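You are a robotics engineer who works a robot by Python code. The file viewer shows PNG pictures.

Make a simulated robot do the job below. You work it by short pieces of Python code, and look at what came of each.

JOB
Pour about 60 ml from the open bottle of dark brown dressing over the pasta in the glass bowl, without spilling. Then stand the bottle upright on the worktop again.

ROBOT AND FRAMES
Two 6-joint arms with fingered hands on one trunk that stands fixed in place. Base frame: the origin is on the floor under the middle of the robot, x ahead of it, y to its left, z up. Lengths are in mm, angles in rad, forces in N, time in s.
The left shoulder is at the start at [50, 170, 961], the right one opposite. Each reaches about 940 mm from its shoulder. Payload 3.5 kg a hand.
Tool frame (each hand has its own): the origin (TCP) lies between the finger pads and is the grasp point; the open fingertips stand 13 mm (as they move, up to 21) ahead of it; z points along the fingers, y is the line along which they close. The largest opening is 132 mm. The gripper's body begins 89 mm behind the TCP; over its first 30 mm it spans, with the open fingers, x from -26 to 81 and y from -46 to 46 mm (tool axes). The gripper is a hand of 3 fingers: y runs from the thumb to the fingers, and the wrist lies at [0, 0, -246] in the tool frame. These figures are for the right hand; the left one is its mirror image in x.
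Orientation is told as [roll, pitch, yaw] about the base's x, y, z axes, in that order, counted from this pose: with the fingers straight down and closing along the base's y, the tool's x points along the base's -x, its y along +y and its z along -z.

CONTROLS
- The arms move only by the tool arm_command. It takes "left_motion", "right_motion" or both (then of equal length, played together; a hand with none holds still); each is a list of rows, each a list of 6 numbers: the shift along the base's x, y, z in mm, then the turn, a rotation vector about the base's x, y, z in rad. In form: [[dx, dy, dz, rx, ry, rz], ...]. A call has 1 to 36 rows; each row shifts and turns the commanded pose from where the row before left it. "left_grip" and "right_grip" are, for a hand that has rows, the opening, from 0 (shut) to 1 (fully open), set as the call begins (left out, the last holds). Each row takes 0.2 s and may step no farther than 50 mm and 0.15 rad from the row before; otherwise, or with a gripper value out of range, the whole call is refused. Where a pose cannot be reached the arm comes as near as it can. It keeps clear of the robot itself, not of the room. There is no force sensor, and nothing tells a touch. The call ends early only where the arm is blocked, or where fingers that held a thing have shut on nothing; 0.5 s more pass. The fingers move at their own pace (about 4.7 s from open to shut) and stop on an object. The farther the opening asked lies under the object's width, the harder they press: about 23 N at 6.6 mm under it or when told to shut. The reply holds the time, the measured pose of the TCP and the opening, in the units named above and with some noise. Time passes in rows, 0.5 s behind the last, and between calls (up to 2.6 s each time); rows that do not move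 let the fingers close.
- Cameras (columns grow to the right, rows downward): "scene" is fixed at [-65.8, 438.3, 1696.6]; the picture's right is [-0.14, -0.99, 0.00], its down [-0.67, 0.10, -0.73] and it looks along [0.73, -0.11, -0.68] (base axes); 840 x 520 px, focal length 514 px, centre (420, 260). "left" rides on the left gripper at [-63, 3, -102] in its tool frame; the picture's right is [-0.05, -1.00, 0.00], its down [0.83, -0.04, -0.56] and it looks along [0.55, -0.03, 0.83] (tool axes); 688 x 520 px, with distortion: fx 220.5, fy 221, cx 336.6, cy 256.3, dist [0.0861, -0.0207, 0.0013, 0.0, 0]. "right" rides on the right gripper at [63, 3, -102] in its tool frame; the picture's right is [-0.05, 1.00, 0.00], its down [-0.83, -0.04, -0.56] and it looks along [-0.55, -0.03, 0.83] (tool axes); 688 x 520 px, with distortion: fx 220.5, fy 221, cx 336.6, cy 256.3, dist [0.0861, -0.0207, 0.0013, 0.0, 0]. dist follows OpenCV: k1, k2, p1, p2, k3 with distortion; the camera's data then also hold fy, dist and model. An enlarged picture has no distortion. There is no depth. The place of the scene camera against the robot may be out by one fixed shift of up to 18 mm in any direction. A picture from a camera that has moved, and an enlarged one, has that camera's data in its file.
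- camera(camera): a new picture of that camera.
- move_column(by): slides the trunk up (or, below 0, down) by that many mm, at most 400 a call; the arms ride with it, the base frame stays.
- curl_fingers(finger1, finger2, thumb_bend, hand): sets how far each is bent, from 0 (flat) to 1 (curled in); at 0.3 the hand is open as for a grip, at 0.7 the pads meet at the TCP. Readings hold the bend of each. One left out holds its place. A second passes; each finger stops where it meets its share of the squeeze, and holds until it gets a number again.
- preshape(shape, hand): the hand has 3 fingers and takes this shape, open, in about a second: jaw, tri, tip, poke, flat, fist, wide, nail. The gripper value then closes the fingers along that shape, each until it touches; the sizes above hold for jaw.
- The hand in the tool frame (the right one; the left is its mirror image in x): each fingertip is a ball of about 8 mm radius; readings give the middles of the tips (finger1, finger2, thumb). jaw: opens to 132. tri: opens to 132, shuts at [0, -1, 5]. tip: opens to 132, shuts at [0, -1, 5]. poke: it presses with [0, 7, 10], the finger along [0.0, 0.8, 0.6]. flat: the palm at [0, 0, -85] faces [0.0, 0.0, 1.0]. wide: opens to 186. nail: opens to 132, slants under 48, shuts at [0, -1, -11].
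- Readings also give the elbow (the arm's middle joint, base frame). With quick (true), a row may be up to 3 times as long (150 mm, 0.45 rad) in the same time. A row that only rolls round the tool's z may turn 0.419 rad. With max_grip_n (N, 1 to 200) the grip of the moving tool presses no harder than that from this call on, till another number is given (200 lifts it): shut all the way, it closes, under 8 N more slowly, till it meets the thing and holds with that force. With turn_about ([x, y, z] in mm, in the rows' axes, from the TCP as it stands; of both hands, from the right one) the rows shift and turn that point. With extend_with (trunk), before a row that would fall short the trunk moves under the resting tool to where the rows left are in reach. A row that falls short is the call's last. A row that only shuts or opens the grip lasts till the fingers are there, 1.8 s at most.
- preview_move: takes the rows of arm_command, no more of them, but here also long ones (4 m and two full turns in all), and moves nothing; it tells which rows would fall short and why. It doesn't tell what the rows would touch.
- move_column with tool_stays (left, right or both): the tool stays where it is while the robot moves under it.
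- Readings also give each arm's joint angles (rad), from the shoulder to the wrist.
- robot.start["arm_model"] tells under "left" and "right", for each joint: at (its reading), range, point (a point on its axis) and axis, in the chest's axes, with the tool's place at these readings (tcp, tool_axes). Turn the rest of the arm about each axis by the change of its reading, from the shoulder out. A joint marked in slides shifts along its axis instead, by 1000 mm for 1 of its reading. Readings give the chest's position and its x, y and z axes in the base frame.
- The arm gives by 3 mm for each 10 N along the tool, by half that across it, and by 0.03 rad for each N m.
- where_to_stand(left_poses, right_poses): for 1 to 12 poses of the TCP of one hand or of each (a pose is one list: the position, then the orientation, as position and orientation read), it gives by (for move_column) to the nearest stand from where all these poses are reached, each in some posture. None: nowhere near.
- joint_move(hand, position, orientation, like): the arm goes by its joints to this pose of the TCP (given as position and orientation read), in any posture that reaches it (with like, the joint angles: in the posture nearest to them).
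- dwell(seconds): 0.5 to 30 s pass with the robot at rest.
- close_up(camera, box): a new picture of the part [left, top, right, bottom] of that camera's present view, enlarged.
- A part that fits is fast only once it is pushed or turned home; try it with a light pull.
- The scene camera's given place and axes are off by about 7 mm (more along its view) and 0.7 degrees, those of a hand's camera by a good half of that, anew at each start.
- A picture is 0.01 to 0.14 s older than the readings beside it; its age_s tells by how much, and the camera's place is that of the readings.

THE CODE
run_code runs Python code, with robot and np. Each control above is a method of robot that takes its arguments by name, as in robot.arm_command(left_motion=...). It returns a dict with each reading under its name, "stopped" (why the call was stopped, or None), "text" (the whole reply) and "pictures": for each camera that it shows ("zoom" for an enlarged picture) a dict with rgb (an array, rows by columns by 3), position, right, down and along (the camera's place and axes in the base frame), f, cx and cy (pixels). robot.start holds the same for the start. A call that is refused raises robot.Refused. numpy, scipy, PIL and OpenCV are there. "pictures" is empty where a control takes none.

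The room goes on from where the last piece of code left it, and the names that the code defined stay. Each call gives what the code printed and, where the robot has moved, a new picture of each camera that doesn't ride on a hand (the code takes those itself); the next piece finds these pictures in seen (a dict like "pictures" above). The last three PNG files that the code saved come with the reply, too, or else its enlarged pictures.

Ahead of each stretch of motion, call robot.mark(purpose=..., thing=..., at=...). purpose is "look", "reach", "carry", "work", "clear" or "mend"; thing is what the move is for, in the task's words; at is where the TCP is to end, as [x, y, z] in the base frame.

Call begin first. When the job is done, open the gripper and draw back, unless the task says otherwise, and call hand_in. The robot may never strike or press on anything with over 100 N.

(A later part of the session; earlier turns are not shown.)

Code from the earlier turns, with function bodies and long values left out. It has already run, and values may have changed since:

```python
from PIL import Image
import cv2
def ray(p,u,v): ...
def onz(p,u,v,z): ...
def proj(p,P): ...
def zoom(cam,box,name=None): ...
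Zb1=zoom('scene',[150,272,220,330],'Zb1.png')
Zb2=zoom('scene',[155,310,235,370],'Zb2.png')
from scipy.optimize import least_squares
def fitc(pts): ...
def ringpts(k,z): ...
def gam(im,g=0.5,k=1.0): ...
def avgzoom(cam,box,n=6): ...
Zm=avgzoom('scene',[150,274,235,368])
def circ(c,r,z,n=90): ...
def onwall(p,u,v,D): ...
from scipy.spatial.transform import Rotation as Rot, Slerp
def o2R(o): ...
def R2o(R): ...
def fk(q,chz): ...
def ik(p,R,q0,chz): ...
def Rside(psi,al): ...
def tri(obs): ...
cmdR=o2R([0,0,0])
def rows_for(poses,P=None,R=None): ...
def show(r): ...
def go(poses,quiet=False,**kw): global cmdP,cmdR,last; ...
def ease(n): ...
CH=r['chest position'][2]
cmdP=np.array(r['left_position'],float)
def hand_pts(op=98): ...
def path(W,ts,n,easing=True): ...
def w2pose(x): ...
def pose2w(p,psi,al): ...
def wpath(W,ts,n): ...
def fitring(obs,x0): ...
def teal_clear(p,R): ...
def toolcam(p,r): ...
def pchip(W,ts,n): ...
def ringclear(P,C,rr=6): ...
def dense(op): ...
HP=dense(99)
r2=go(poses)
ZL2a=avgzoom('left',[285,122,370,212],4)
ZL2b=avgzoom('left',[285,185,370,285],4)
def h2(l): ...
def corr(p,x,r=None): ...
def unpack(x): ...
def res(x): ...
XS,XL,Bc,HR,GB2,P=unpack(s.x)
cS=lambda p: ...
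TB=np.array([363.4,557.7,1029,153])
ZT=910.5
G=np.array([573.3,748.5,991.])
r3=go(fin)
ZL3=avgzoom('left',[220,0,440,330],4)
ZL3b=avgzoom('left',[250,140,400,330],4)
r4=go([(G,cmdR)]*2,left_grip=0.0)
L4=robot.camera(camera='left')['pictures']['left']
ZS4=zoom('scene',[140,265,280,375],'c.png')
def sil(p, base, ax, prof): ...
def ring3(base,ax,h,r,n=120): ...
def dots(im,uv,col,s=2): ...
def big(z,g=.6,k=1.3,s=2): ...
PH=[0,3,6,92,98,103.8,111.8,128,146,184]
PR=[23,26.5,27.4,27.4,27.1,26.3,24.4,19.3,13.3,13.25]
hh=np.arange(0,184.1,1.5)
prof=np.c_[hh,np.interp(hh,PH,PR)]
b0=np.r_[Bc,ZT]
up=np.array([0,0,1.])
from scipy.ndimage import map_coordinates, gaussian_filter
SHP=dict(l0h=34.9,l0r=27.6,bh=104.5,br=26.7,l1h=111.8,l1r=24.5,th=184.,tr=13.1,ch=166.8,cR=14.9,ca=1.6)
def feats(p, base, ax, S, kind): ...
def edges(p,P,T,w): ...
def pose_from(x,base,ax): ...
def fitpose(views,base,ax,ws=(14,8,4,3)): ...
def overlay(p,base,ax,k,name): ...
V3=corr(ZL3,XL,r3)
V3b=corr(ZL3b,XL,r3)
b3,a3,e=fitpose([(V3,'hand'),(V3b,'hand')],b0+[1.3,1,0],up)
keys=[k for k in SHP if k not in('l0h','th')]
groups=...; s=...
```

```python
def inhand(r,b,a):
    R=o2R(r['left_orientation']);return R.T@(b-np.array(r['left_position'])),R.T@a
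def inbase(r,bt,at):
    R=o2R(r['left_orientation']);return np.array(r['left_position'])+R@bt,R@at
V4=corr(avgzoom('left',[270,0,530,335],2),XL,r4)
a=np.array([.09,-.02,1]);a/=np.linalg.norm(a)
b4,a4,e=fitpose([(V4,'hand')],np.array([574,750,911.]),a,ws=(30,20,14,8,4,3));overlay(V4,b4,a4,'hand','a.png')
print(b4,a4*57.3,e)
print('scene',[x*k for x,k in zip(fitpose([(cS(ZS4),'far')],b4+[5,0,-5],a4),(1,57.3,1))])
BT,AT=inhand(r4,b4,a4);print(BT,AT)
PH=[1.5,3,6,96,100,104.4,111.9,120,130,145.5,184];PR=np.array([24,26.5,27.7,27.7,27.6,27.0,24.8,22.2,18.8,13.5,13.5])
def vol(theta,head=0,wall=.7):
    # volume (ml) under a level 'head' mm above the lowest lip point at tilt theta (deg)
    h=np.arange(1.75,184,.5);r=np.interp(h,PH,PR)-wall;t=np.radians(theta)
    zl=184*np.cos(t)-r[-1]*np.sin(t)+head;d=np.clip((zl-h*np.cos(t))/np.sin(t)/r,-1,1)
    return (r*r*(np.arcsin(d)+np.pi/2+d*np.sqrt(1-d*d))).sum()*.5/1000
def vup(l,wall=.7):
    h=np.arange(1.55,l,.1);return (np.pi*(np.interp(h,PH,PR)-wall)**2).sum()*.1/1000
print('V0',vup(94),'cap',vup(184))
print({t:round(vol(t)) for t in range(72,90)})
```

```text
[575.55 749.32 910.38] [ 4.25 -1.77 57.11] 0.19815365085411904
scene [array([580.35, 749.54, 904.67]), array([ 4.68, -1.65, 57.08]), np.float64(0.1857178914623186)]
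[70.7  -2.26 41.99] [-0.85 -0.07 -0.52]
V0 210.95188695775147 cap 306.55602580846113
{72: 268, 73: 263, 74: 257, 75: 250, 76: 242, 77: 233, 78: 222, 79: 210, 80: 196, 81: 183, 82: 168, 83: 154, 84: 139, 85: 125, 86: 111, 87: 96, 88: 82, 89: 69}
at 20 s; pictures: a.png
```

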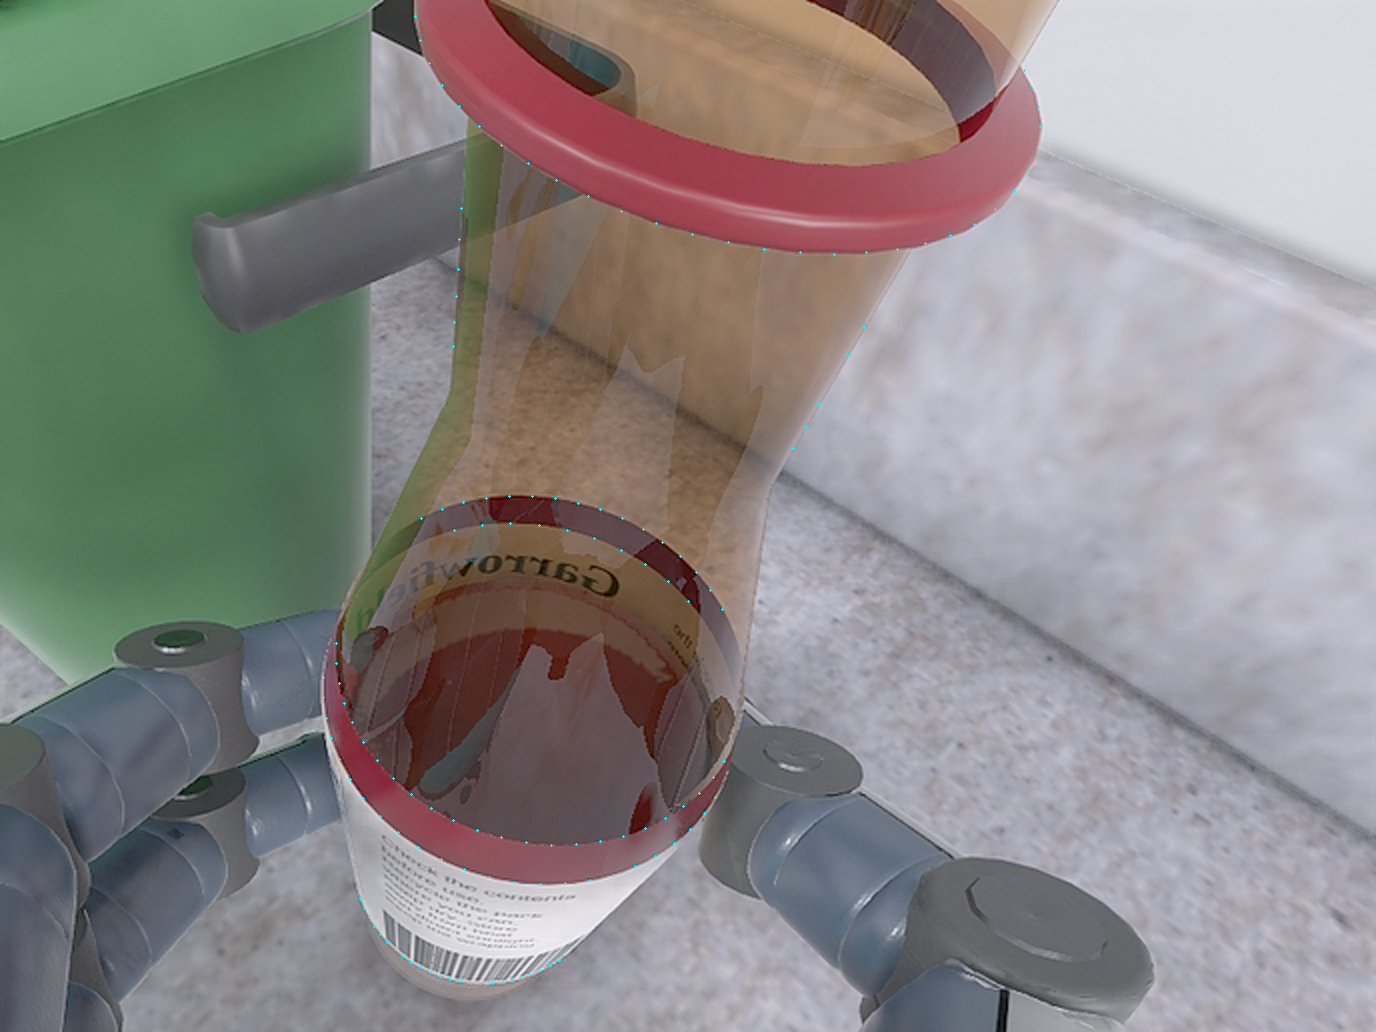

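```python
def bframe(phi,th,be):
    phi,th,be=np.radians([phi,th,be]);u=np.array([np.cos(phi),np.sin(phi),0]);z=np.array([0,0,1.])
    ax=np.sin(th)*u+np.cos(th)*z;n=-np.cos(th)*u+np.sin(th)*z;h=np.cos(be)*np.cross(z,u)-np.sin(be)*n
    return ax,h,n
def bpose(P,href,phi,th,be):
    # tool pose that puts the bottle's axis point at height href at P
    ax,h,n=bframe(phi,th,be);HT=np.array([0,0,1.])-AT[2]*AT;HT/=np.linalg.norm(HT)
    R=np.c_[ax,h,np.cross(ax,h)]@np.c_[AT,HT,np.cross(AT,HT)].T
    return np.array(P)-R@(BT+href*AT),R
def interp(p0,R0_,p1,R1,ss):
    sl=Slerp([0,1],Rot.from_matrix([R0_,R1]));return [(p0+(p1-p0)*s,sl(min(1,s)).as_matrix()) for s in ss]
def track(r,name='a.png',ws=(30,20,14,8,4,3),kind='hand'):
    V=corr(avgzoom('left',[270,0,530,335],2),XL,r)
    b,a,e=fitpose([(V,kind)],*inbase(r,BT,AT),ws=ws)
    if name: overlay(V,b,a,kind,name)
    bt,at=inhand(r,b,a)
    print('base',b,'tilt',np.degrees(np.arccos(a[2])).round(2),'ax',a*57.3,'err',round(e,2),'| in hand',bt+80*at,'d axis deg',(at-AT)*57.3)
    return V,b,a,bt,at
p1,R1=bpose([592,728,ZT+65],0,-6,0,0)
poses=[(np.r_[(cmdP+(p1-cmdP)*s**2)[:2],p[2]],R) for (p,R),s in zip(interp(cmdP,cmdR,p1,R1,ease(8)),ease(8))]
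pv=robot.preview_move(left_motion=rows_for(poses))['text'];print(pv,ik(p1,R1,r4['left_joint angles'],CH))
assert pv.startswith('every row')
robot.mark(purpose='carry',thing='bottle of dark brown dressing',at=p1.tolist())
r5=go(poses);print(r5['left_fingertips'])
V5,b5,a5,bt,at=track(r5)
```

```text
every row is in reach
left fingertips at the last pose, as now bent (base frame): [[562.0, 741.0, 1066.0], [559.0, 729.0, 1044.0], [624.0, 731.0, 1060.0]] [ 0.6   1.53  0.    0.2  -0.92 -0.96  2.85]
t 21.5 stopped None pos [581.9, 729.5, 1059.4] ori [-0.137, -1.013, 1.628] open 46.8 q [0.602, 1.532, 0.0, 0.199, -0.911, -0.958, 2.841] chest [0.4, 1.0, 1212.3]
[[-12.1, 20.6, 3.8], [11.9, 24.9, 4.6], [0.1, -39.8, 4.1]]
base [589.89 725.4  980.15] tilt 0.39 ax [ 0.11 -0.37 57.3 ] err 0.85 | in hand [ 2.05 -8.44 -3.59] d axis deg [ 0.24  0.01 -0.38]
at 22 s; pictures: scene, a.png
```

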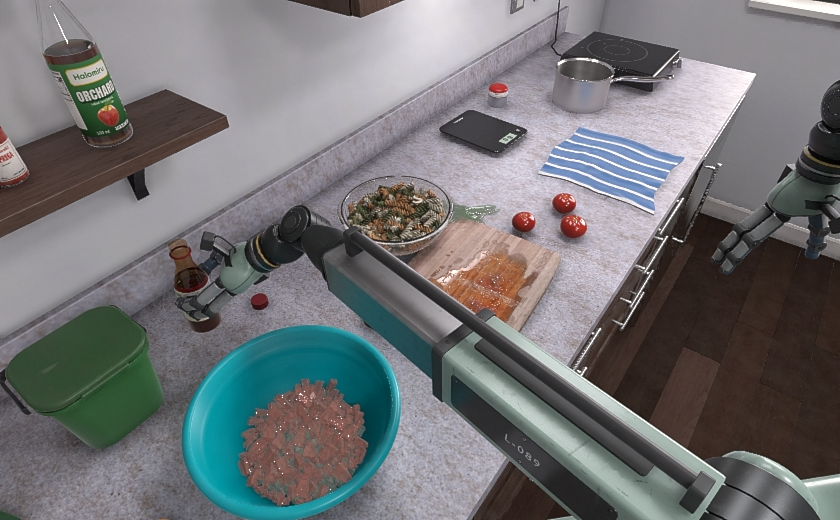

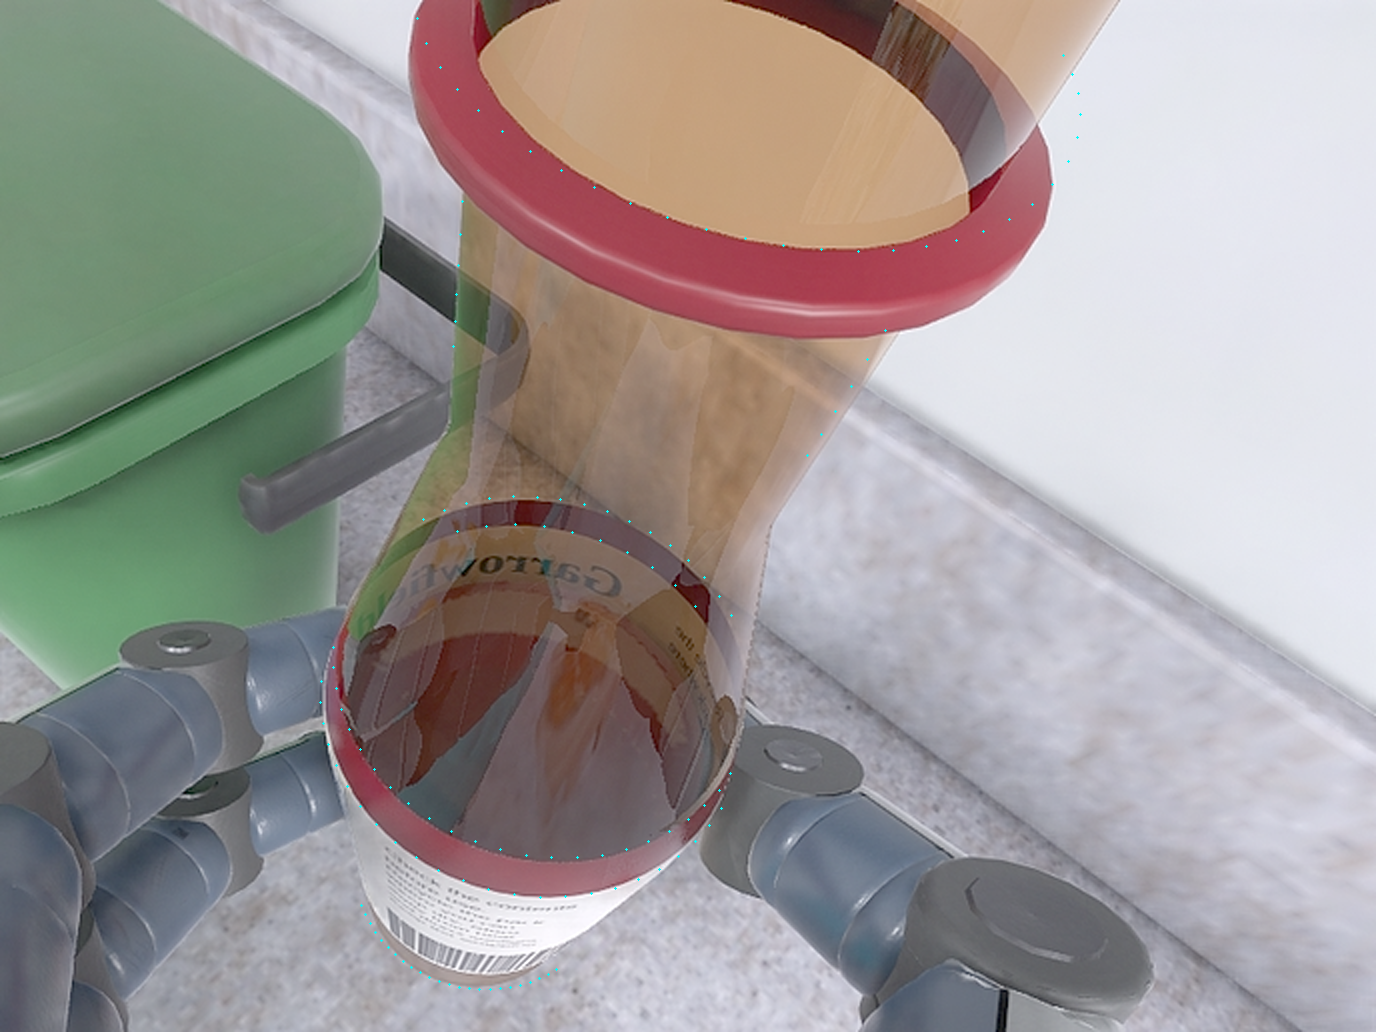

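```python
def multifit(V,r,kind='hand',dz=(-6,-4,-2,0,2),dy=(0,)):
    best=None
    for i in dz:
      for j in dy:
        at=Rot.from_rotvec(np.radians([0,i,j])).apply(AT);bt=BT+80*AT-80*at
        b,a,e=fitpose([(V,kind)],*inbase(r,bt,at),ws=(14,8,4,3))
        if best is None or e<best[2]: best=(b,a,e)
    return best
def track(r,name='a.png',V=None,**kw):
    if V is None: V=corr(avgzoom('left',[270,0,530,335],1),XL,r)
    b,a,e=multifit(V,r,**kw)
    if name: overlay(V,b,a,kw.get('kind','hand'),name)
    bt,at=inhand(r,b,a)
    print('base',b,'tilt',np.degrees(np.arccos(a[2])).round(2),'ax',a*57.3,'err',round(e,2),'| in hand',bt+80*at,'pitch',np.degrees(np.arctan2(-at[2],-at[0])).round(2),'lat',np.degrees(np.arcsin(-at[1])).round(2))
    return V,b,a,bt,at
_=track(r4,None,V4,dz=(0,))
_=track(r5,None,V5)
rr=robot.camera(camera='left');print(rr.get('time'),list(rr))
V5b,b5,a5,bt,at=track(r5)
```

```text
base [575.56 749.31 910.38] tilt 4.61 ax [ 4.25 -1.76 57.11] err 0.22 | in hand [ 2.78 -8.25  0.14] pitch 31.63 lat 4.29
base [590.62 730.21 978.19] tilt 2.58 ax [-0.18 -2.58 57.24] err 0.24 | in hand [ 2.88 -8.5  -1.03] pitch 34.31 lat 4.11
None ['stopped', 'text', 'taken', 'pictures']
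base [590.64 730.21 978.19] tilt 2.59 ax [-0.19 -2.58 57.24] err 0.23 | in hand [ 2.88 -8.51 -1.02] pitch 34.31 lat 4.11
at 22 s; pictures: a.png
```

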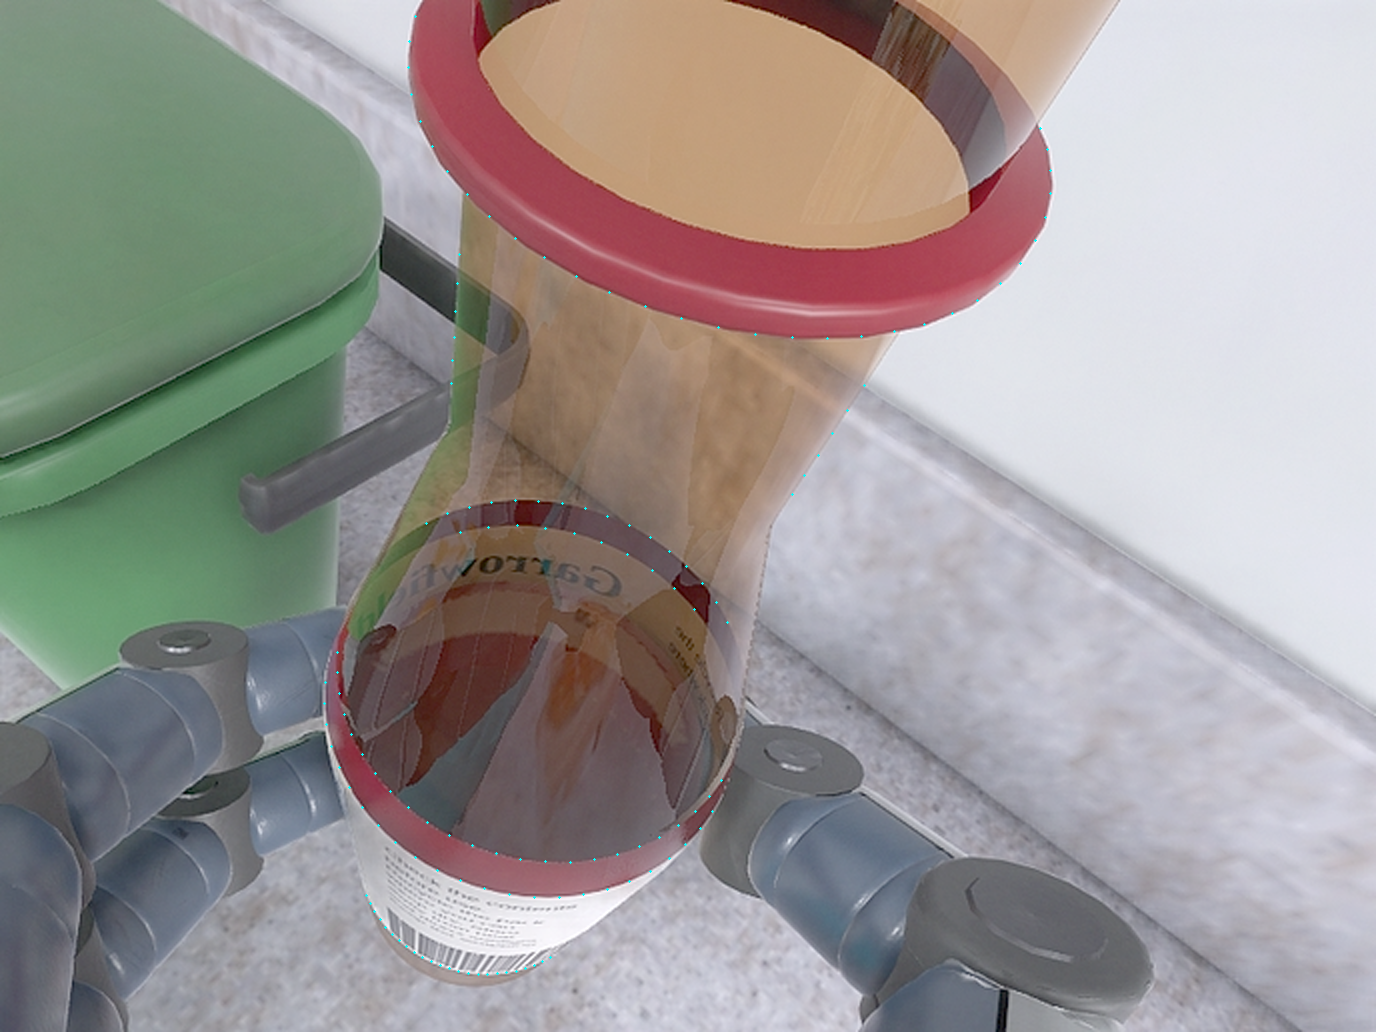

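```python
BT,AT=bt,at
r6=robot.dwell(seconds=1.5);show(r6);print(r6['left_fingertips'])
V6,b6,a6,bt,at=track(r6,None)
```

```text
t 23.0 stopped None pos [581.9, 729.6, 1059.2] ori [-0.137, -1.013, 1.628] open 46.8 q [0.602, 1.532, 0.0, 0.199, -0.911, -0.958, 2.841] chest [0.4, 1.0, 1212.3]
[[-12.1, 20.6, 3.8], [11.9, 24.9, 4.6], [0.1, -39.8, 4.1]]
base [590.63 730.45 977.99] tilt 2.61 ax [-0.19 -2.61 57.24] err 0.24 | in hand [ 2.83 -8.51 -0.93] pitch 34.34 lat 4.11
at 23 s; pictures: scene, 078_zoom.png
```

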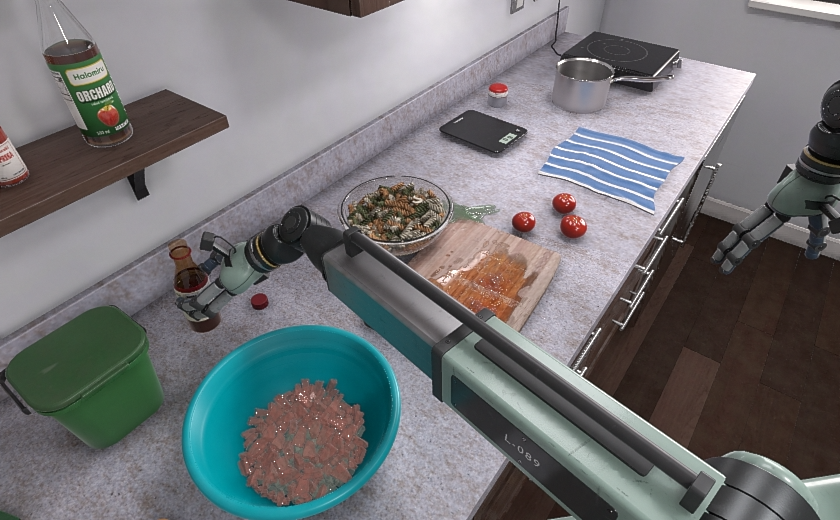

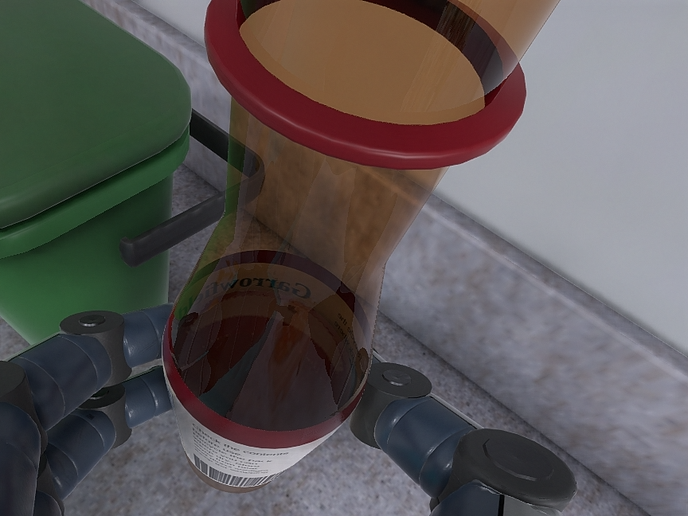

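```python
BT,AT=bt,at
T4=toolcam(corr(L4,XL,r4),r4);KN=[]
for u,v,x,x0 in ((315,503,-23,-12),(478,427,-21,-12),(1010,600,-11,0),(857,497,-9,0)):
    d=ray(T4,u/2,v/2);k=T4['position']+d*(x-T4['position'][0])/d[0];k[0]=x0;KN.append(k);print(k)
def held_pts():
    P=[]
    for k in KN+[np.array([0,-42,4.])]:
        for x in (-12,12):
            for t in np.arange(12)*np.pi/6: P.append(k+[x,12*np.cos(t),12*np.sin(t)])
    P=np.vstack([P,HP[HP[:,2]<-85]]+[ring3(BT,AT,h,np.interp(h,PH,PR),16) for h in np.arange(0,185,8.)])
    return P
def bowl_clear(P):
    d=np.linalg.norm(P[:,:2]-GB2[:2],axis=1)-130;dz=P[:,2]-1010
    return np.where((d>0)&(dz>0),np.hypot(d,dz),np.maximum(d,dz)).min()
PHI,BE=-62,10
u=np.array([np.cos(np.radians(PHI)),np.sin(np.radians(PHI))])
GP=np.r_[GB2[:2]-u*(103+8),1083]
print('grip point',GP)
g0=cmdP+cmdR@(BT+80*AT)
X=pchip([[*g0,-6,0,0],[700,605,1085,-34,26,4],[*GP,PHI,70,BE]],[0,2.2,5],25)
poses=[bpose(x[:3],80,*x[3:]) for x in X]
# blend the small start offset away
ps,Rs=bpose(g0,80,-6,0,0);dv=Rot.from_matrix(cmdR@Rs.T).as_rotvec()
poses=[(p,Rot.from_rotvec(dv*max(0,1-(i+1)/8)).as_matrix()@R) for i,(p,R) in enumerate(poses)]
HH=held_pts();q=np.array(r6['left_joint angles'])
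for (p,R),row,x in zip(poses,rows_for(poses),X):
    q=ik(p,R,q,CH);P=p+HH@R.T;m=p+R@(BT+184*AT)
    print(p.round(),q,'th',x[4].round(),'bowl',bowl_clear(P).round(),'teal',ringclear(P,TB).round(),'step',np.linalg.norm(row[:3]).round(),np.linalg.norm(row[3:]).round(3),'mouth',m.round())
pe=bpose(GP,80,PHI,85,BE);print(ik(*pe,q,CH),bowl_clear(pe[0]+HH@pe[1].T),pe[0]+pe[1]@(BT+184*AT))
print(robot.preview_move(left_motion=rows_for(poses+[pe]))['text'])
```

```text
[-12.    45.07 -44.58]
[-12.    35.47 -11.8 ]
[  0.   -57.84 -46.44]
[  0.   -46.4  -13.68]
grip point [ 793.15  460.32 1083.  ]
[ 586.  728. 1058.] [ 0.6   1.53  0.    0.2  -0.91 -0.96  2.84] th 0.0 bowl 214.0 teal 59.0 step 3.0 0.013 mouth [ 594.  721. 1161.]
[ 591.  723. 1060.] [ 0.59  1.54  0.    0.2  -0.9  -0.96  2.8 ] th 1.0 bowl 212.0 teal 63.0 step 8.0 0.033 mouth [ 601.  716. 1162.]
[ 599.  715. 1063.] [ 0.58  1.54  0.    0.2  -0.88 -0.96  2.75] th 3.0 bowl 207.0 teal 68.0 step 12.0 0.05 mouth [ 612.  707. 1165.]
[ 609.  704. 1067.] [ 0.56  1.55  0.    0.2  -0.87 -0.97  2.69] th 5.0 bowl 198.0 teal 76.0 step 15.0 0.063 mouth [ 626.  696. 1168.]
[ 621.  692. 1071.] [ 0.54  1.56  0.    0.2  -0.86 -0.97  2.61] th 8.0 bowl 188.0 teal 84.0 step 18.0 0.074 mouth [ 642.  682. 1171.]
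[ 634.  678. 1075.] [ 0.52  1.57  0.    0.2  -0.85 -0.97  2.54] th 11.0 bowl 177.0 teal 94.0 step 19.0 0.081 mouth [ 660.  666. 1175.]
[ 648.  664. 1080.] [ 0.49  1.57  0.    0.2  -0.84 -0.97  2.46] th 14.0 bowl 163.0 teal 105.0 step 20.0 0.085 mouth [ 678.  649. 1177.]
[ 662.  650. 1083.] [ 0.47  1.58  0.    0.2  -0.83 -0.96  2.38] th 17.0 bowl 146.0 teal 116.0 step 20.0 0.086 mouth [ 695.  631. 1179.]
[ 674.  636. 1087.] [ 0.45  1.58  0.    0.2  -0.83 -0.96  2.31] th 20.0 bowl 130.0 teal 127.0 step 19.0 0.085 mouth [ 711.  613. 1180.]
[ 686.  623. 1089.] [ 0.43  1.58  0.    0.2  -0.84 -0.95  2.25] th 23.0 bowl 116.0 teal 133.0 step 18.0 0.079 mouth [ 726.  595. 1180.]
[ 695.  611. 1090.] [ 0.41  1.58  0.    0.2  -0.85 -0.95  2.2 ] th 26.0 bowl 104.0 teal 138.0 step 15.0 0.071 mouth [ 738.  580. 1178.]
[ 704.  600. 1090.] [ 0.39  1.58  0.    0.2  -0.86 -0.95  2.15] th 29.0 bowl 93.0 teal 143.0 step 14.0 0.07 mouth [ 749.  564. 1176.]
[ 713.  587. 1090.] [ 0.36  1.58  0.    0.2  -0.88 -0.94  2.1 ] th 32.0 bowl 81.0 teal 149.0 step 15.0 0.079 mouth [ 760.  546. 1173.]
[ 723.  574. 1091.] [ 0.34  1.57  0.    0.21 -0.9  -0.94  2.05] th 36.0 bowl 70.0 teal 155.0 step 16.0 0.085 mouth [ 772.  527. 1169.]
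[ 733.  560. 1091.] [ 0.32  1.57  0.    0.21 -0.93 -0.94  1.99] th 40.0 bowl 60.0 teal 161.0 step 17.0 0.089 mouth [ 783.  508. 1164.]
[ 742.  546. 1091.] [ 0.29  1.56  0.    0.21 -0.96 -0.93  1.94] th 44.0 bowl 52.0 teal 169.0 step 17.0 0.091 mouth [ 793.  488. 1159.]
[ 752.  533. 1091.] [ 0.27  1.55  0.    0.21 -0.99 -0.93  1.89] th 49.0 bowl 45.0 teal 176.0 step 17.0 0.09 mouth [ 803.  468. 1153.]
[ 760.  519. 1091.] [ 0.24  1.55  0.    0.21 -1.03 -0.92  1.84] th 53.0 bowl 39.0 teal 185.0 step 16.0 0.088 mouth [ 812.  449. 1147.]
[ 769.  506. 1091.] [ 0.22  1.54  0.    0.21 -1.06 -0.92  1.8 ] th 57.0 bowl 33.0 teal 193.0 step 15.0 0.083 mouth [ 819.  431. 1141.]
[ 776.  495. 1091.] [ 0.2   1.53  0.    0.21 -1.09 -0.91  1.76] th 60.0 bowl 29.0 teal 201.0 step 14.0 0.076 mouth [ 825.  415. 1135.]
[ 783.  484. 1091.] [ 0.18  1.52  0.    0.21 -1.13 -0.91  1.73] th 63.0 bowl 28.0 teal 208.0 step 12.0 0.067 mouth [ 830.  401. 1130.]
[ 788.  476. 1091.] [ 0.17  1.52  0.    0.21 -1.15 -0.9   1.7 ] th 66.0 bowl 28.0 teal 215.0 step 10.0 0.056 mouth [ 834.  390. 1125.]
[ 792.  469. 1091.] [ 0.16  1.51  0.    0.21 -1.17 -0.89  1.68] th 68.0 bowl 28.0 teal 220.0 step 8.0 0.043 mouth [ 837.  381. 1122.]
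[ 794.  465. 1091.] [ 0.15  1.51  0.    0.21 -1.19 -0.89  1.67] th 70.0 bowl 27.0 teal 223.0 step 5.0 0.027 mouth [ 838.  376. 1119.]
[ 795.  463. 1091.] [ 0.15  1.51  0.    0.21 -1.19 -0.89  1.67] th 70.0 bowl 27.0 teal 224.0 step 2.0 0.01 mouth [ 839.  374. 1119.]
[ 0.12  1.45  0.    0.22 -1.42 -0.95  1.64] 21.113097233351027 [ 841.79  368.85 1092.06]
every row is in reach
left fingertips at the last pose, as now bent (base frame): [[809.0, 464.0, 1114.0], [789.0, 476.0, 1116.0], [797.0, 457.0, 1053.0]]
at 23 s; pictures: scene
```

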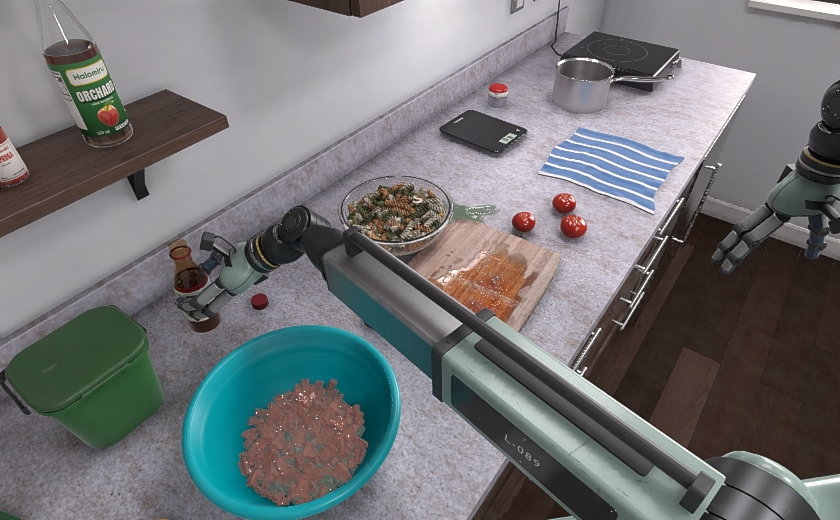

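```python
robot.mark(purpose='carry',thing='bottle of dark brown dressing',at=poses[-1][0].tolist())
r7=go(poses);print(r7['left_fingertips'])
V7,b7,a7,bt,at=track(r7,dz=(-4,-2,0,2),dy=(-1.5,0,1.5))
L7=robot.camera(camera='left')['pictures']['left']
Image.fromarray(L7['rgb']).resize((1376,1040),Image.LANCZOS).save('b.png')
ZS7=zoom('scene',[300,140,470,260],'c.png')
```

```text
t 28.4 stopped None pos [795.1, 463.2, 1092.9] ori [1.223, -0.272, -0.454] open 46.9 q [0.15, 1.51, 0.0, 0.213, -1.19, -0.894, 1.662] chest [0.6, 0.6, 1212.3]
[[-12.1, 20.6, 3.8], [11.1, 23.2, 5.1], [0.1, -39.8, 4.1]]
base [ 758.86  527.19 1058.92] tilt 70.14 ax [ 25.68 -47.38  19.46] err 0.19 | in hand [ 1.24 -7.04  0.31] pitch 33.83 lat 4.13
at 28 s; pictures: scene, a.png, b.png, c.png
```

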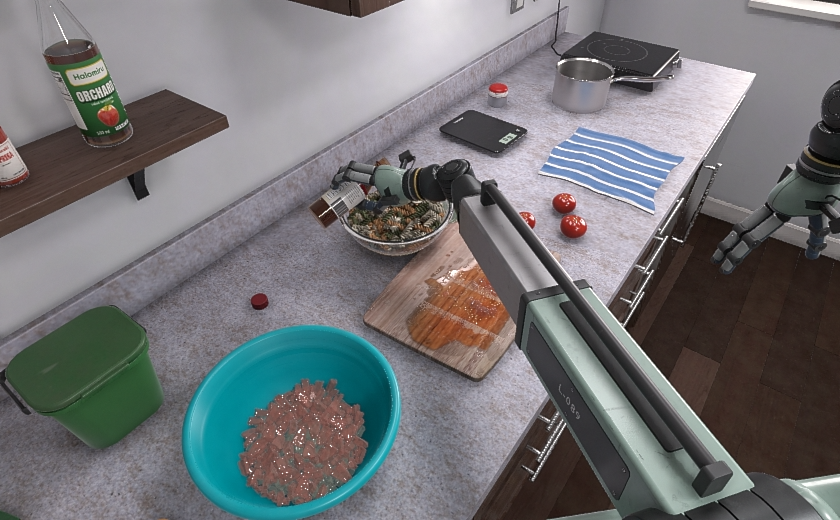

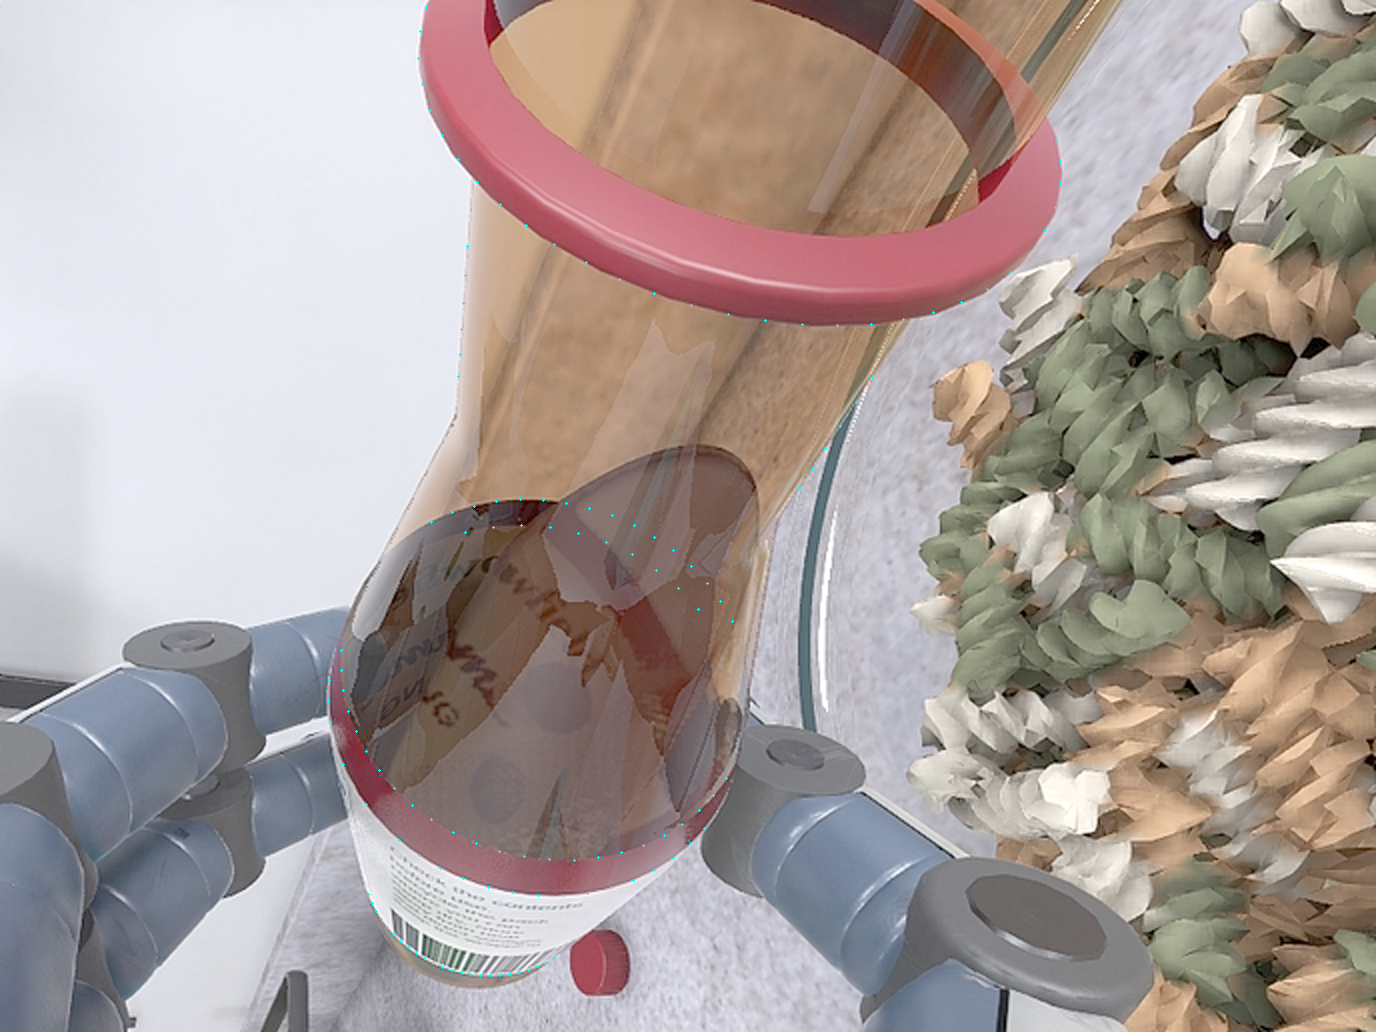

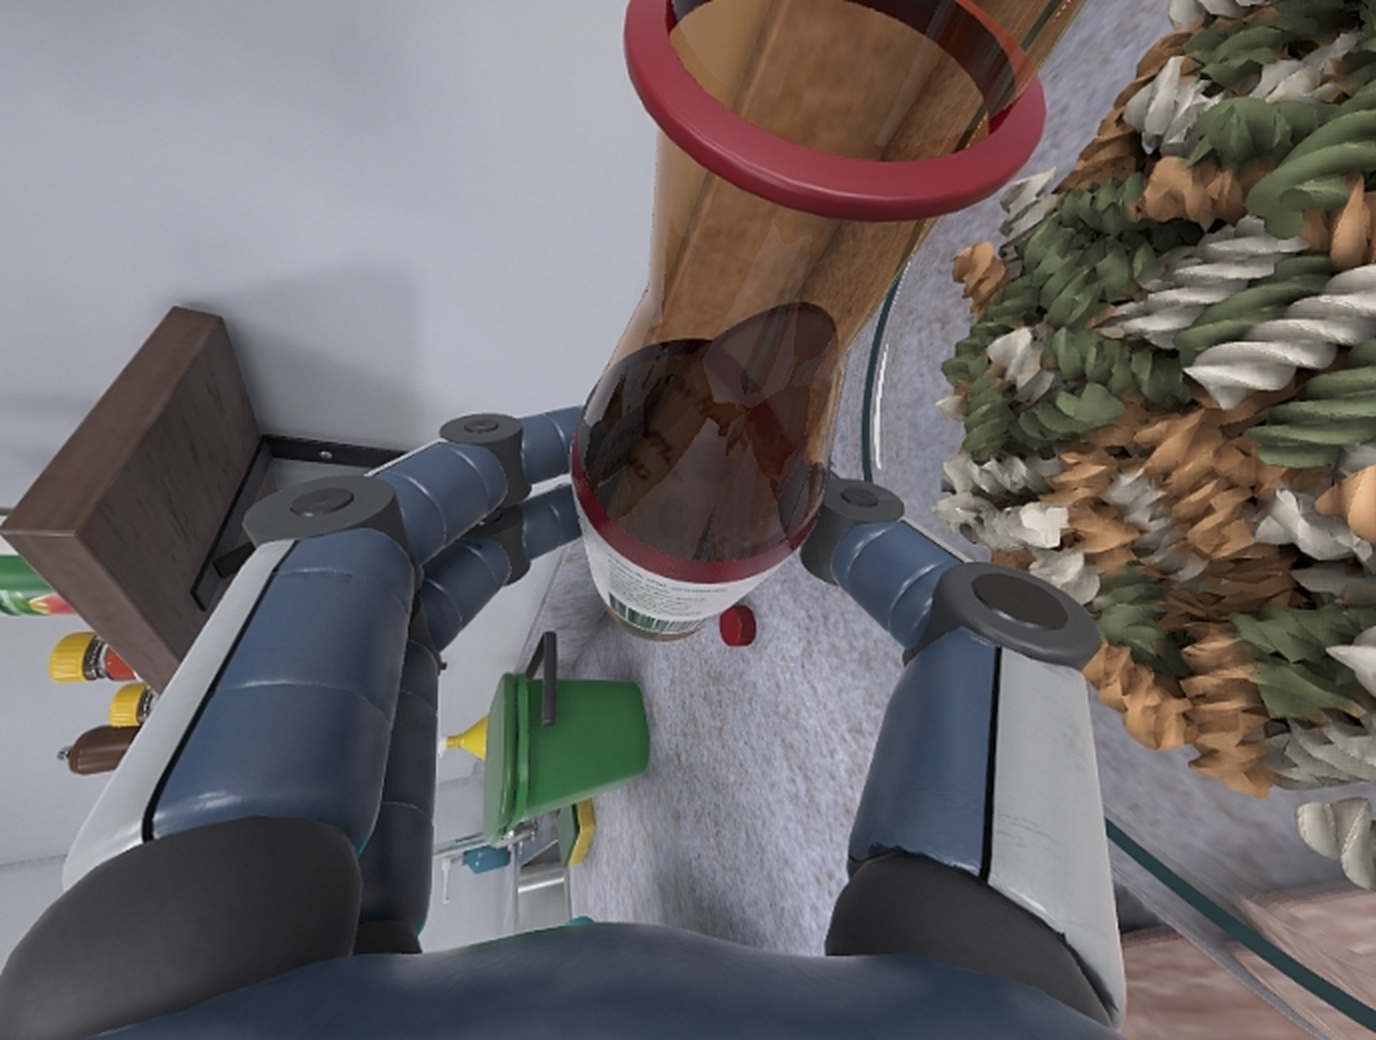

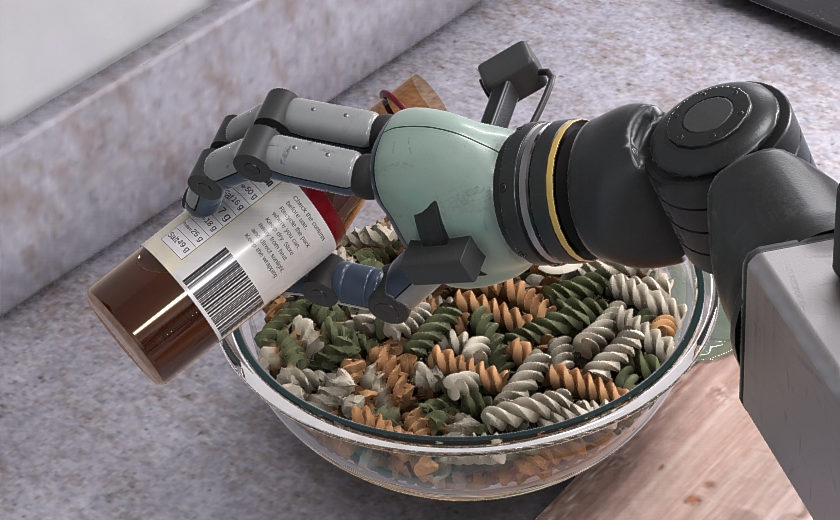

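```python
BT,AT=bt,at
def wallhits(p,b,a,u,v,wall=.7):
    d=ray(p,u,v);t=np.arange(10,1300 if np.linalg.norm(p['position']-b)>400 else 260,.05);P=p['position']+np.outer(t,d)-b
    h=P@a;g=np.linalg.norm(P-np.outer(h,a),axis=1)-(np.interp(h,PH,PR)-wall);i=np.where(np.diff(np.sign(g))!=0)[0]
    th=np.arccos(a[2]);lip=184*np.cos(th)-(13.5-wall)*np.sin(th)
    return [(h[j],P[j,2]-lip) for j in i]
def outline(b,a,head,wall=.7):
    th=np.arccos(a[2]);n=np.array([0,0,1.])-a[2]*a;n/=np.linalg.norm(n);s=np.cross(a,n)
    h=np.arange(1.5,184,.75);r=np.interp(h,PH,PR)-wall;d=(184*np.cos(th)-(13.5-wall)*np.sin(th)+head-h*np.cos(th))/np.sin(th)
    m=abs(d)<r;h,r,d=h[m],r[m],d[m];w=np.sqrt(r*r-d*d);C=b+np.outer(h,a)+np.outer(d,n)
    return np.vstack([C+np.outer(w,s),C-np.outer(w,s)])
th7=np.degrees(np.arccos(a7[2]))
for wall in (.4,.7,1.2):
    o=[wallhits(V7,b7,a7,u,v,wall)[-1] for u,v in h2([(420,680),(470,600),(510,545),(565,495),(620,465),(690,445),(735,455),(758,490),(755,540)])]
    print(wall,[(round(h),round(z,1),round(vol(th7,z,wall))) for h,z in np.array(o).tolist()],vup(94,wall))
from scipy.optimize import brentq
hd=brentq(lambda x:vol(th7,x)-211,-40,20);print(hd)
im=big(V7);dots(im,proj(V7,outline(b7,a7,hd)),(255,255,0));dots(im,sil(V7,b7,a7,np.c_[hh,np.interp(hh,PH,PR)]),(0,255,0));Image.fromarray(im[350:1000,280:900]).resize((1240,1300)).save('a.png')
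q=cS(ZS7);im=big(q);dots(im,sil(q,b7,a7,np.c_[hh,np.interp(hh,PH,PR)]),(0,255,0));dots(im,proj(q,feats(q,b7,a7,SHP,'side')[0]),(0,255,255));dots(im,proj(q,outline(b7,a7,hd)),(255,255,0))
lip=b7+184*a7-13.5*bframe(PHI,th7,0)[2];print('lip',lip);dots(im,proj(q,[lip-[0,0,k] for k in range(0,105,2)]),(255,0,255))
Image.fromarray(im).save('b.png')
```

```text
0.4 [(67, -14.3, 221), (87, -15.2, 217), (100, -15.6, 215), (115, -15.3, 216), (124, -15.9, 213), (133, -16.4, 211), (137, -17.1, 207), (137, -18.5, 200), (131, -22.4, 178)] 215.67539717612996
0.7 [(68, -14.4, 218), (88, -15.2, 213), (101, -15.7, 211), (115, -15.3, 213), (125, -15.8, 211), (134, -16.4, 208), (138, -17.0, 205), (138, -18.2, 199), (132, -21.9, 179)] 210.95188695775147
1.2 [(69, -14.4, 212), (89, -15.4, 208), (101, -15.7, 206), (116, -15.3, 208), (125, -15.8, 205), (134, -16.3, 203), (138, -16.8, 201), (139, -17.6, 197), (133, -21.0, 180)] 203.1956088553038
-15.74580858604775
lip [ 843.49  370.99 1108.72]
at 28 s; pictures: a.png, b.png
```

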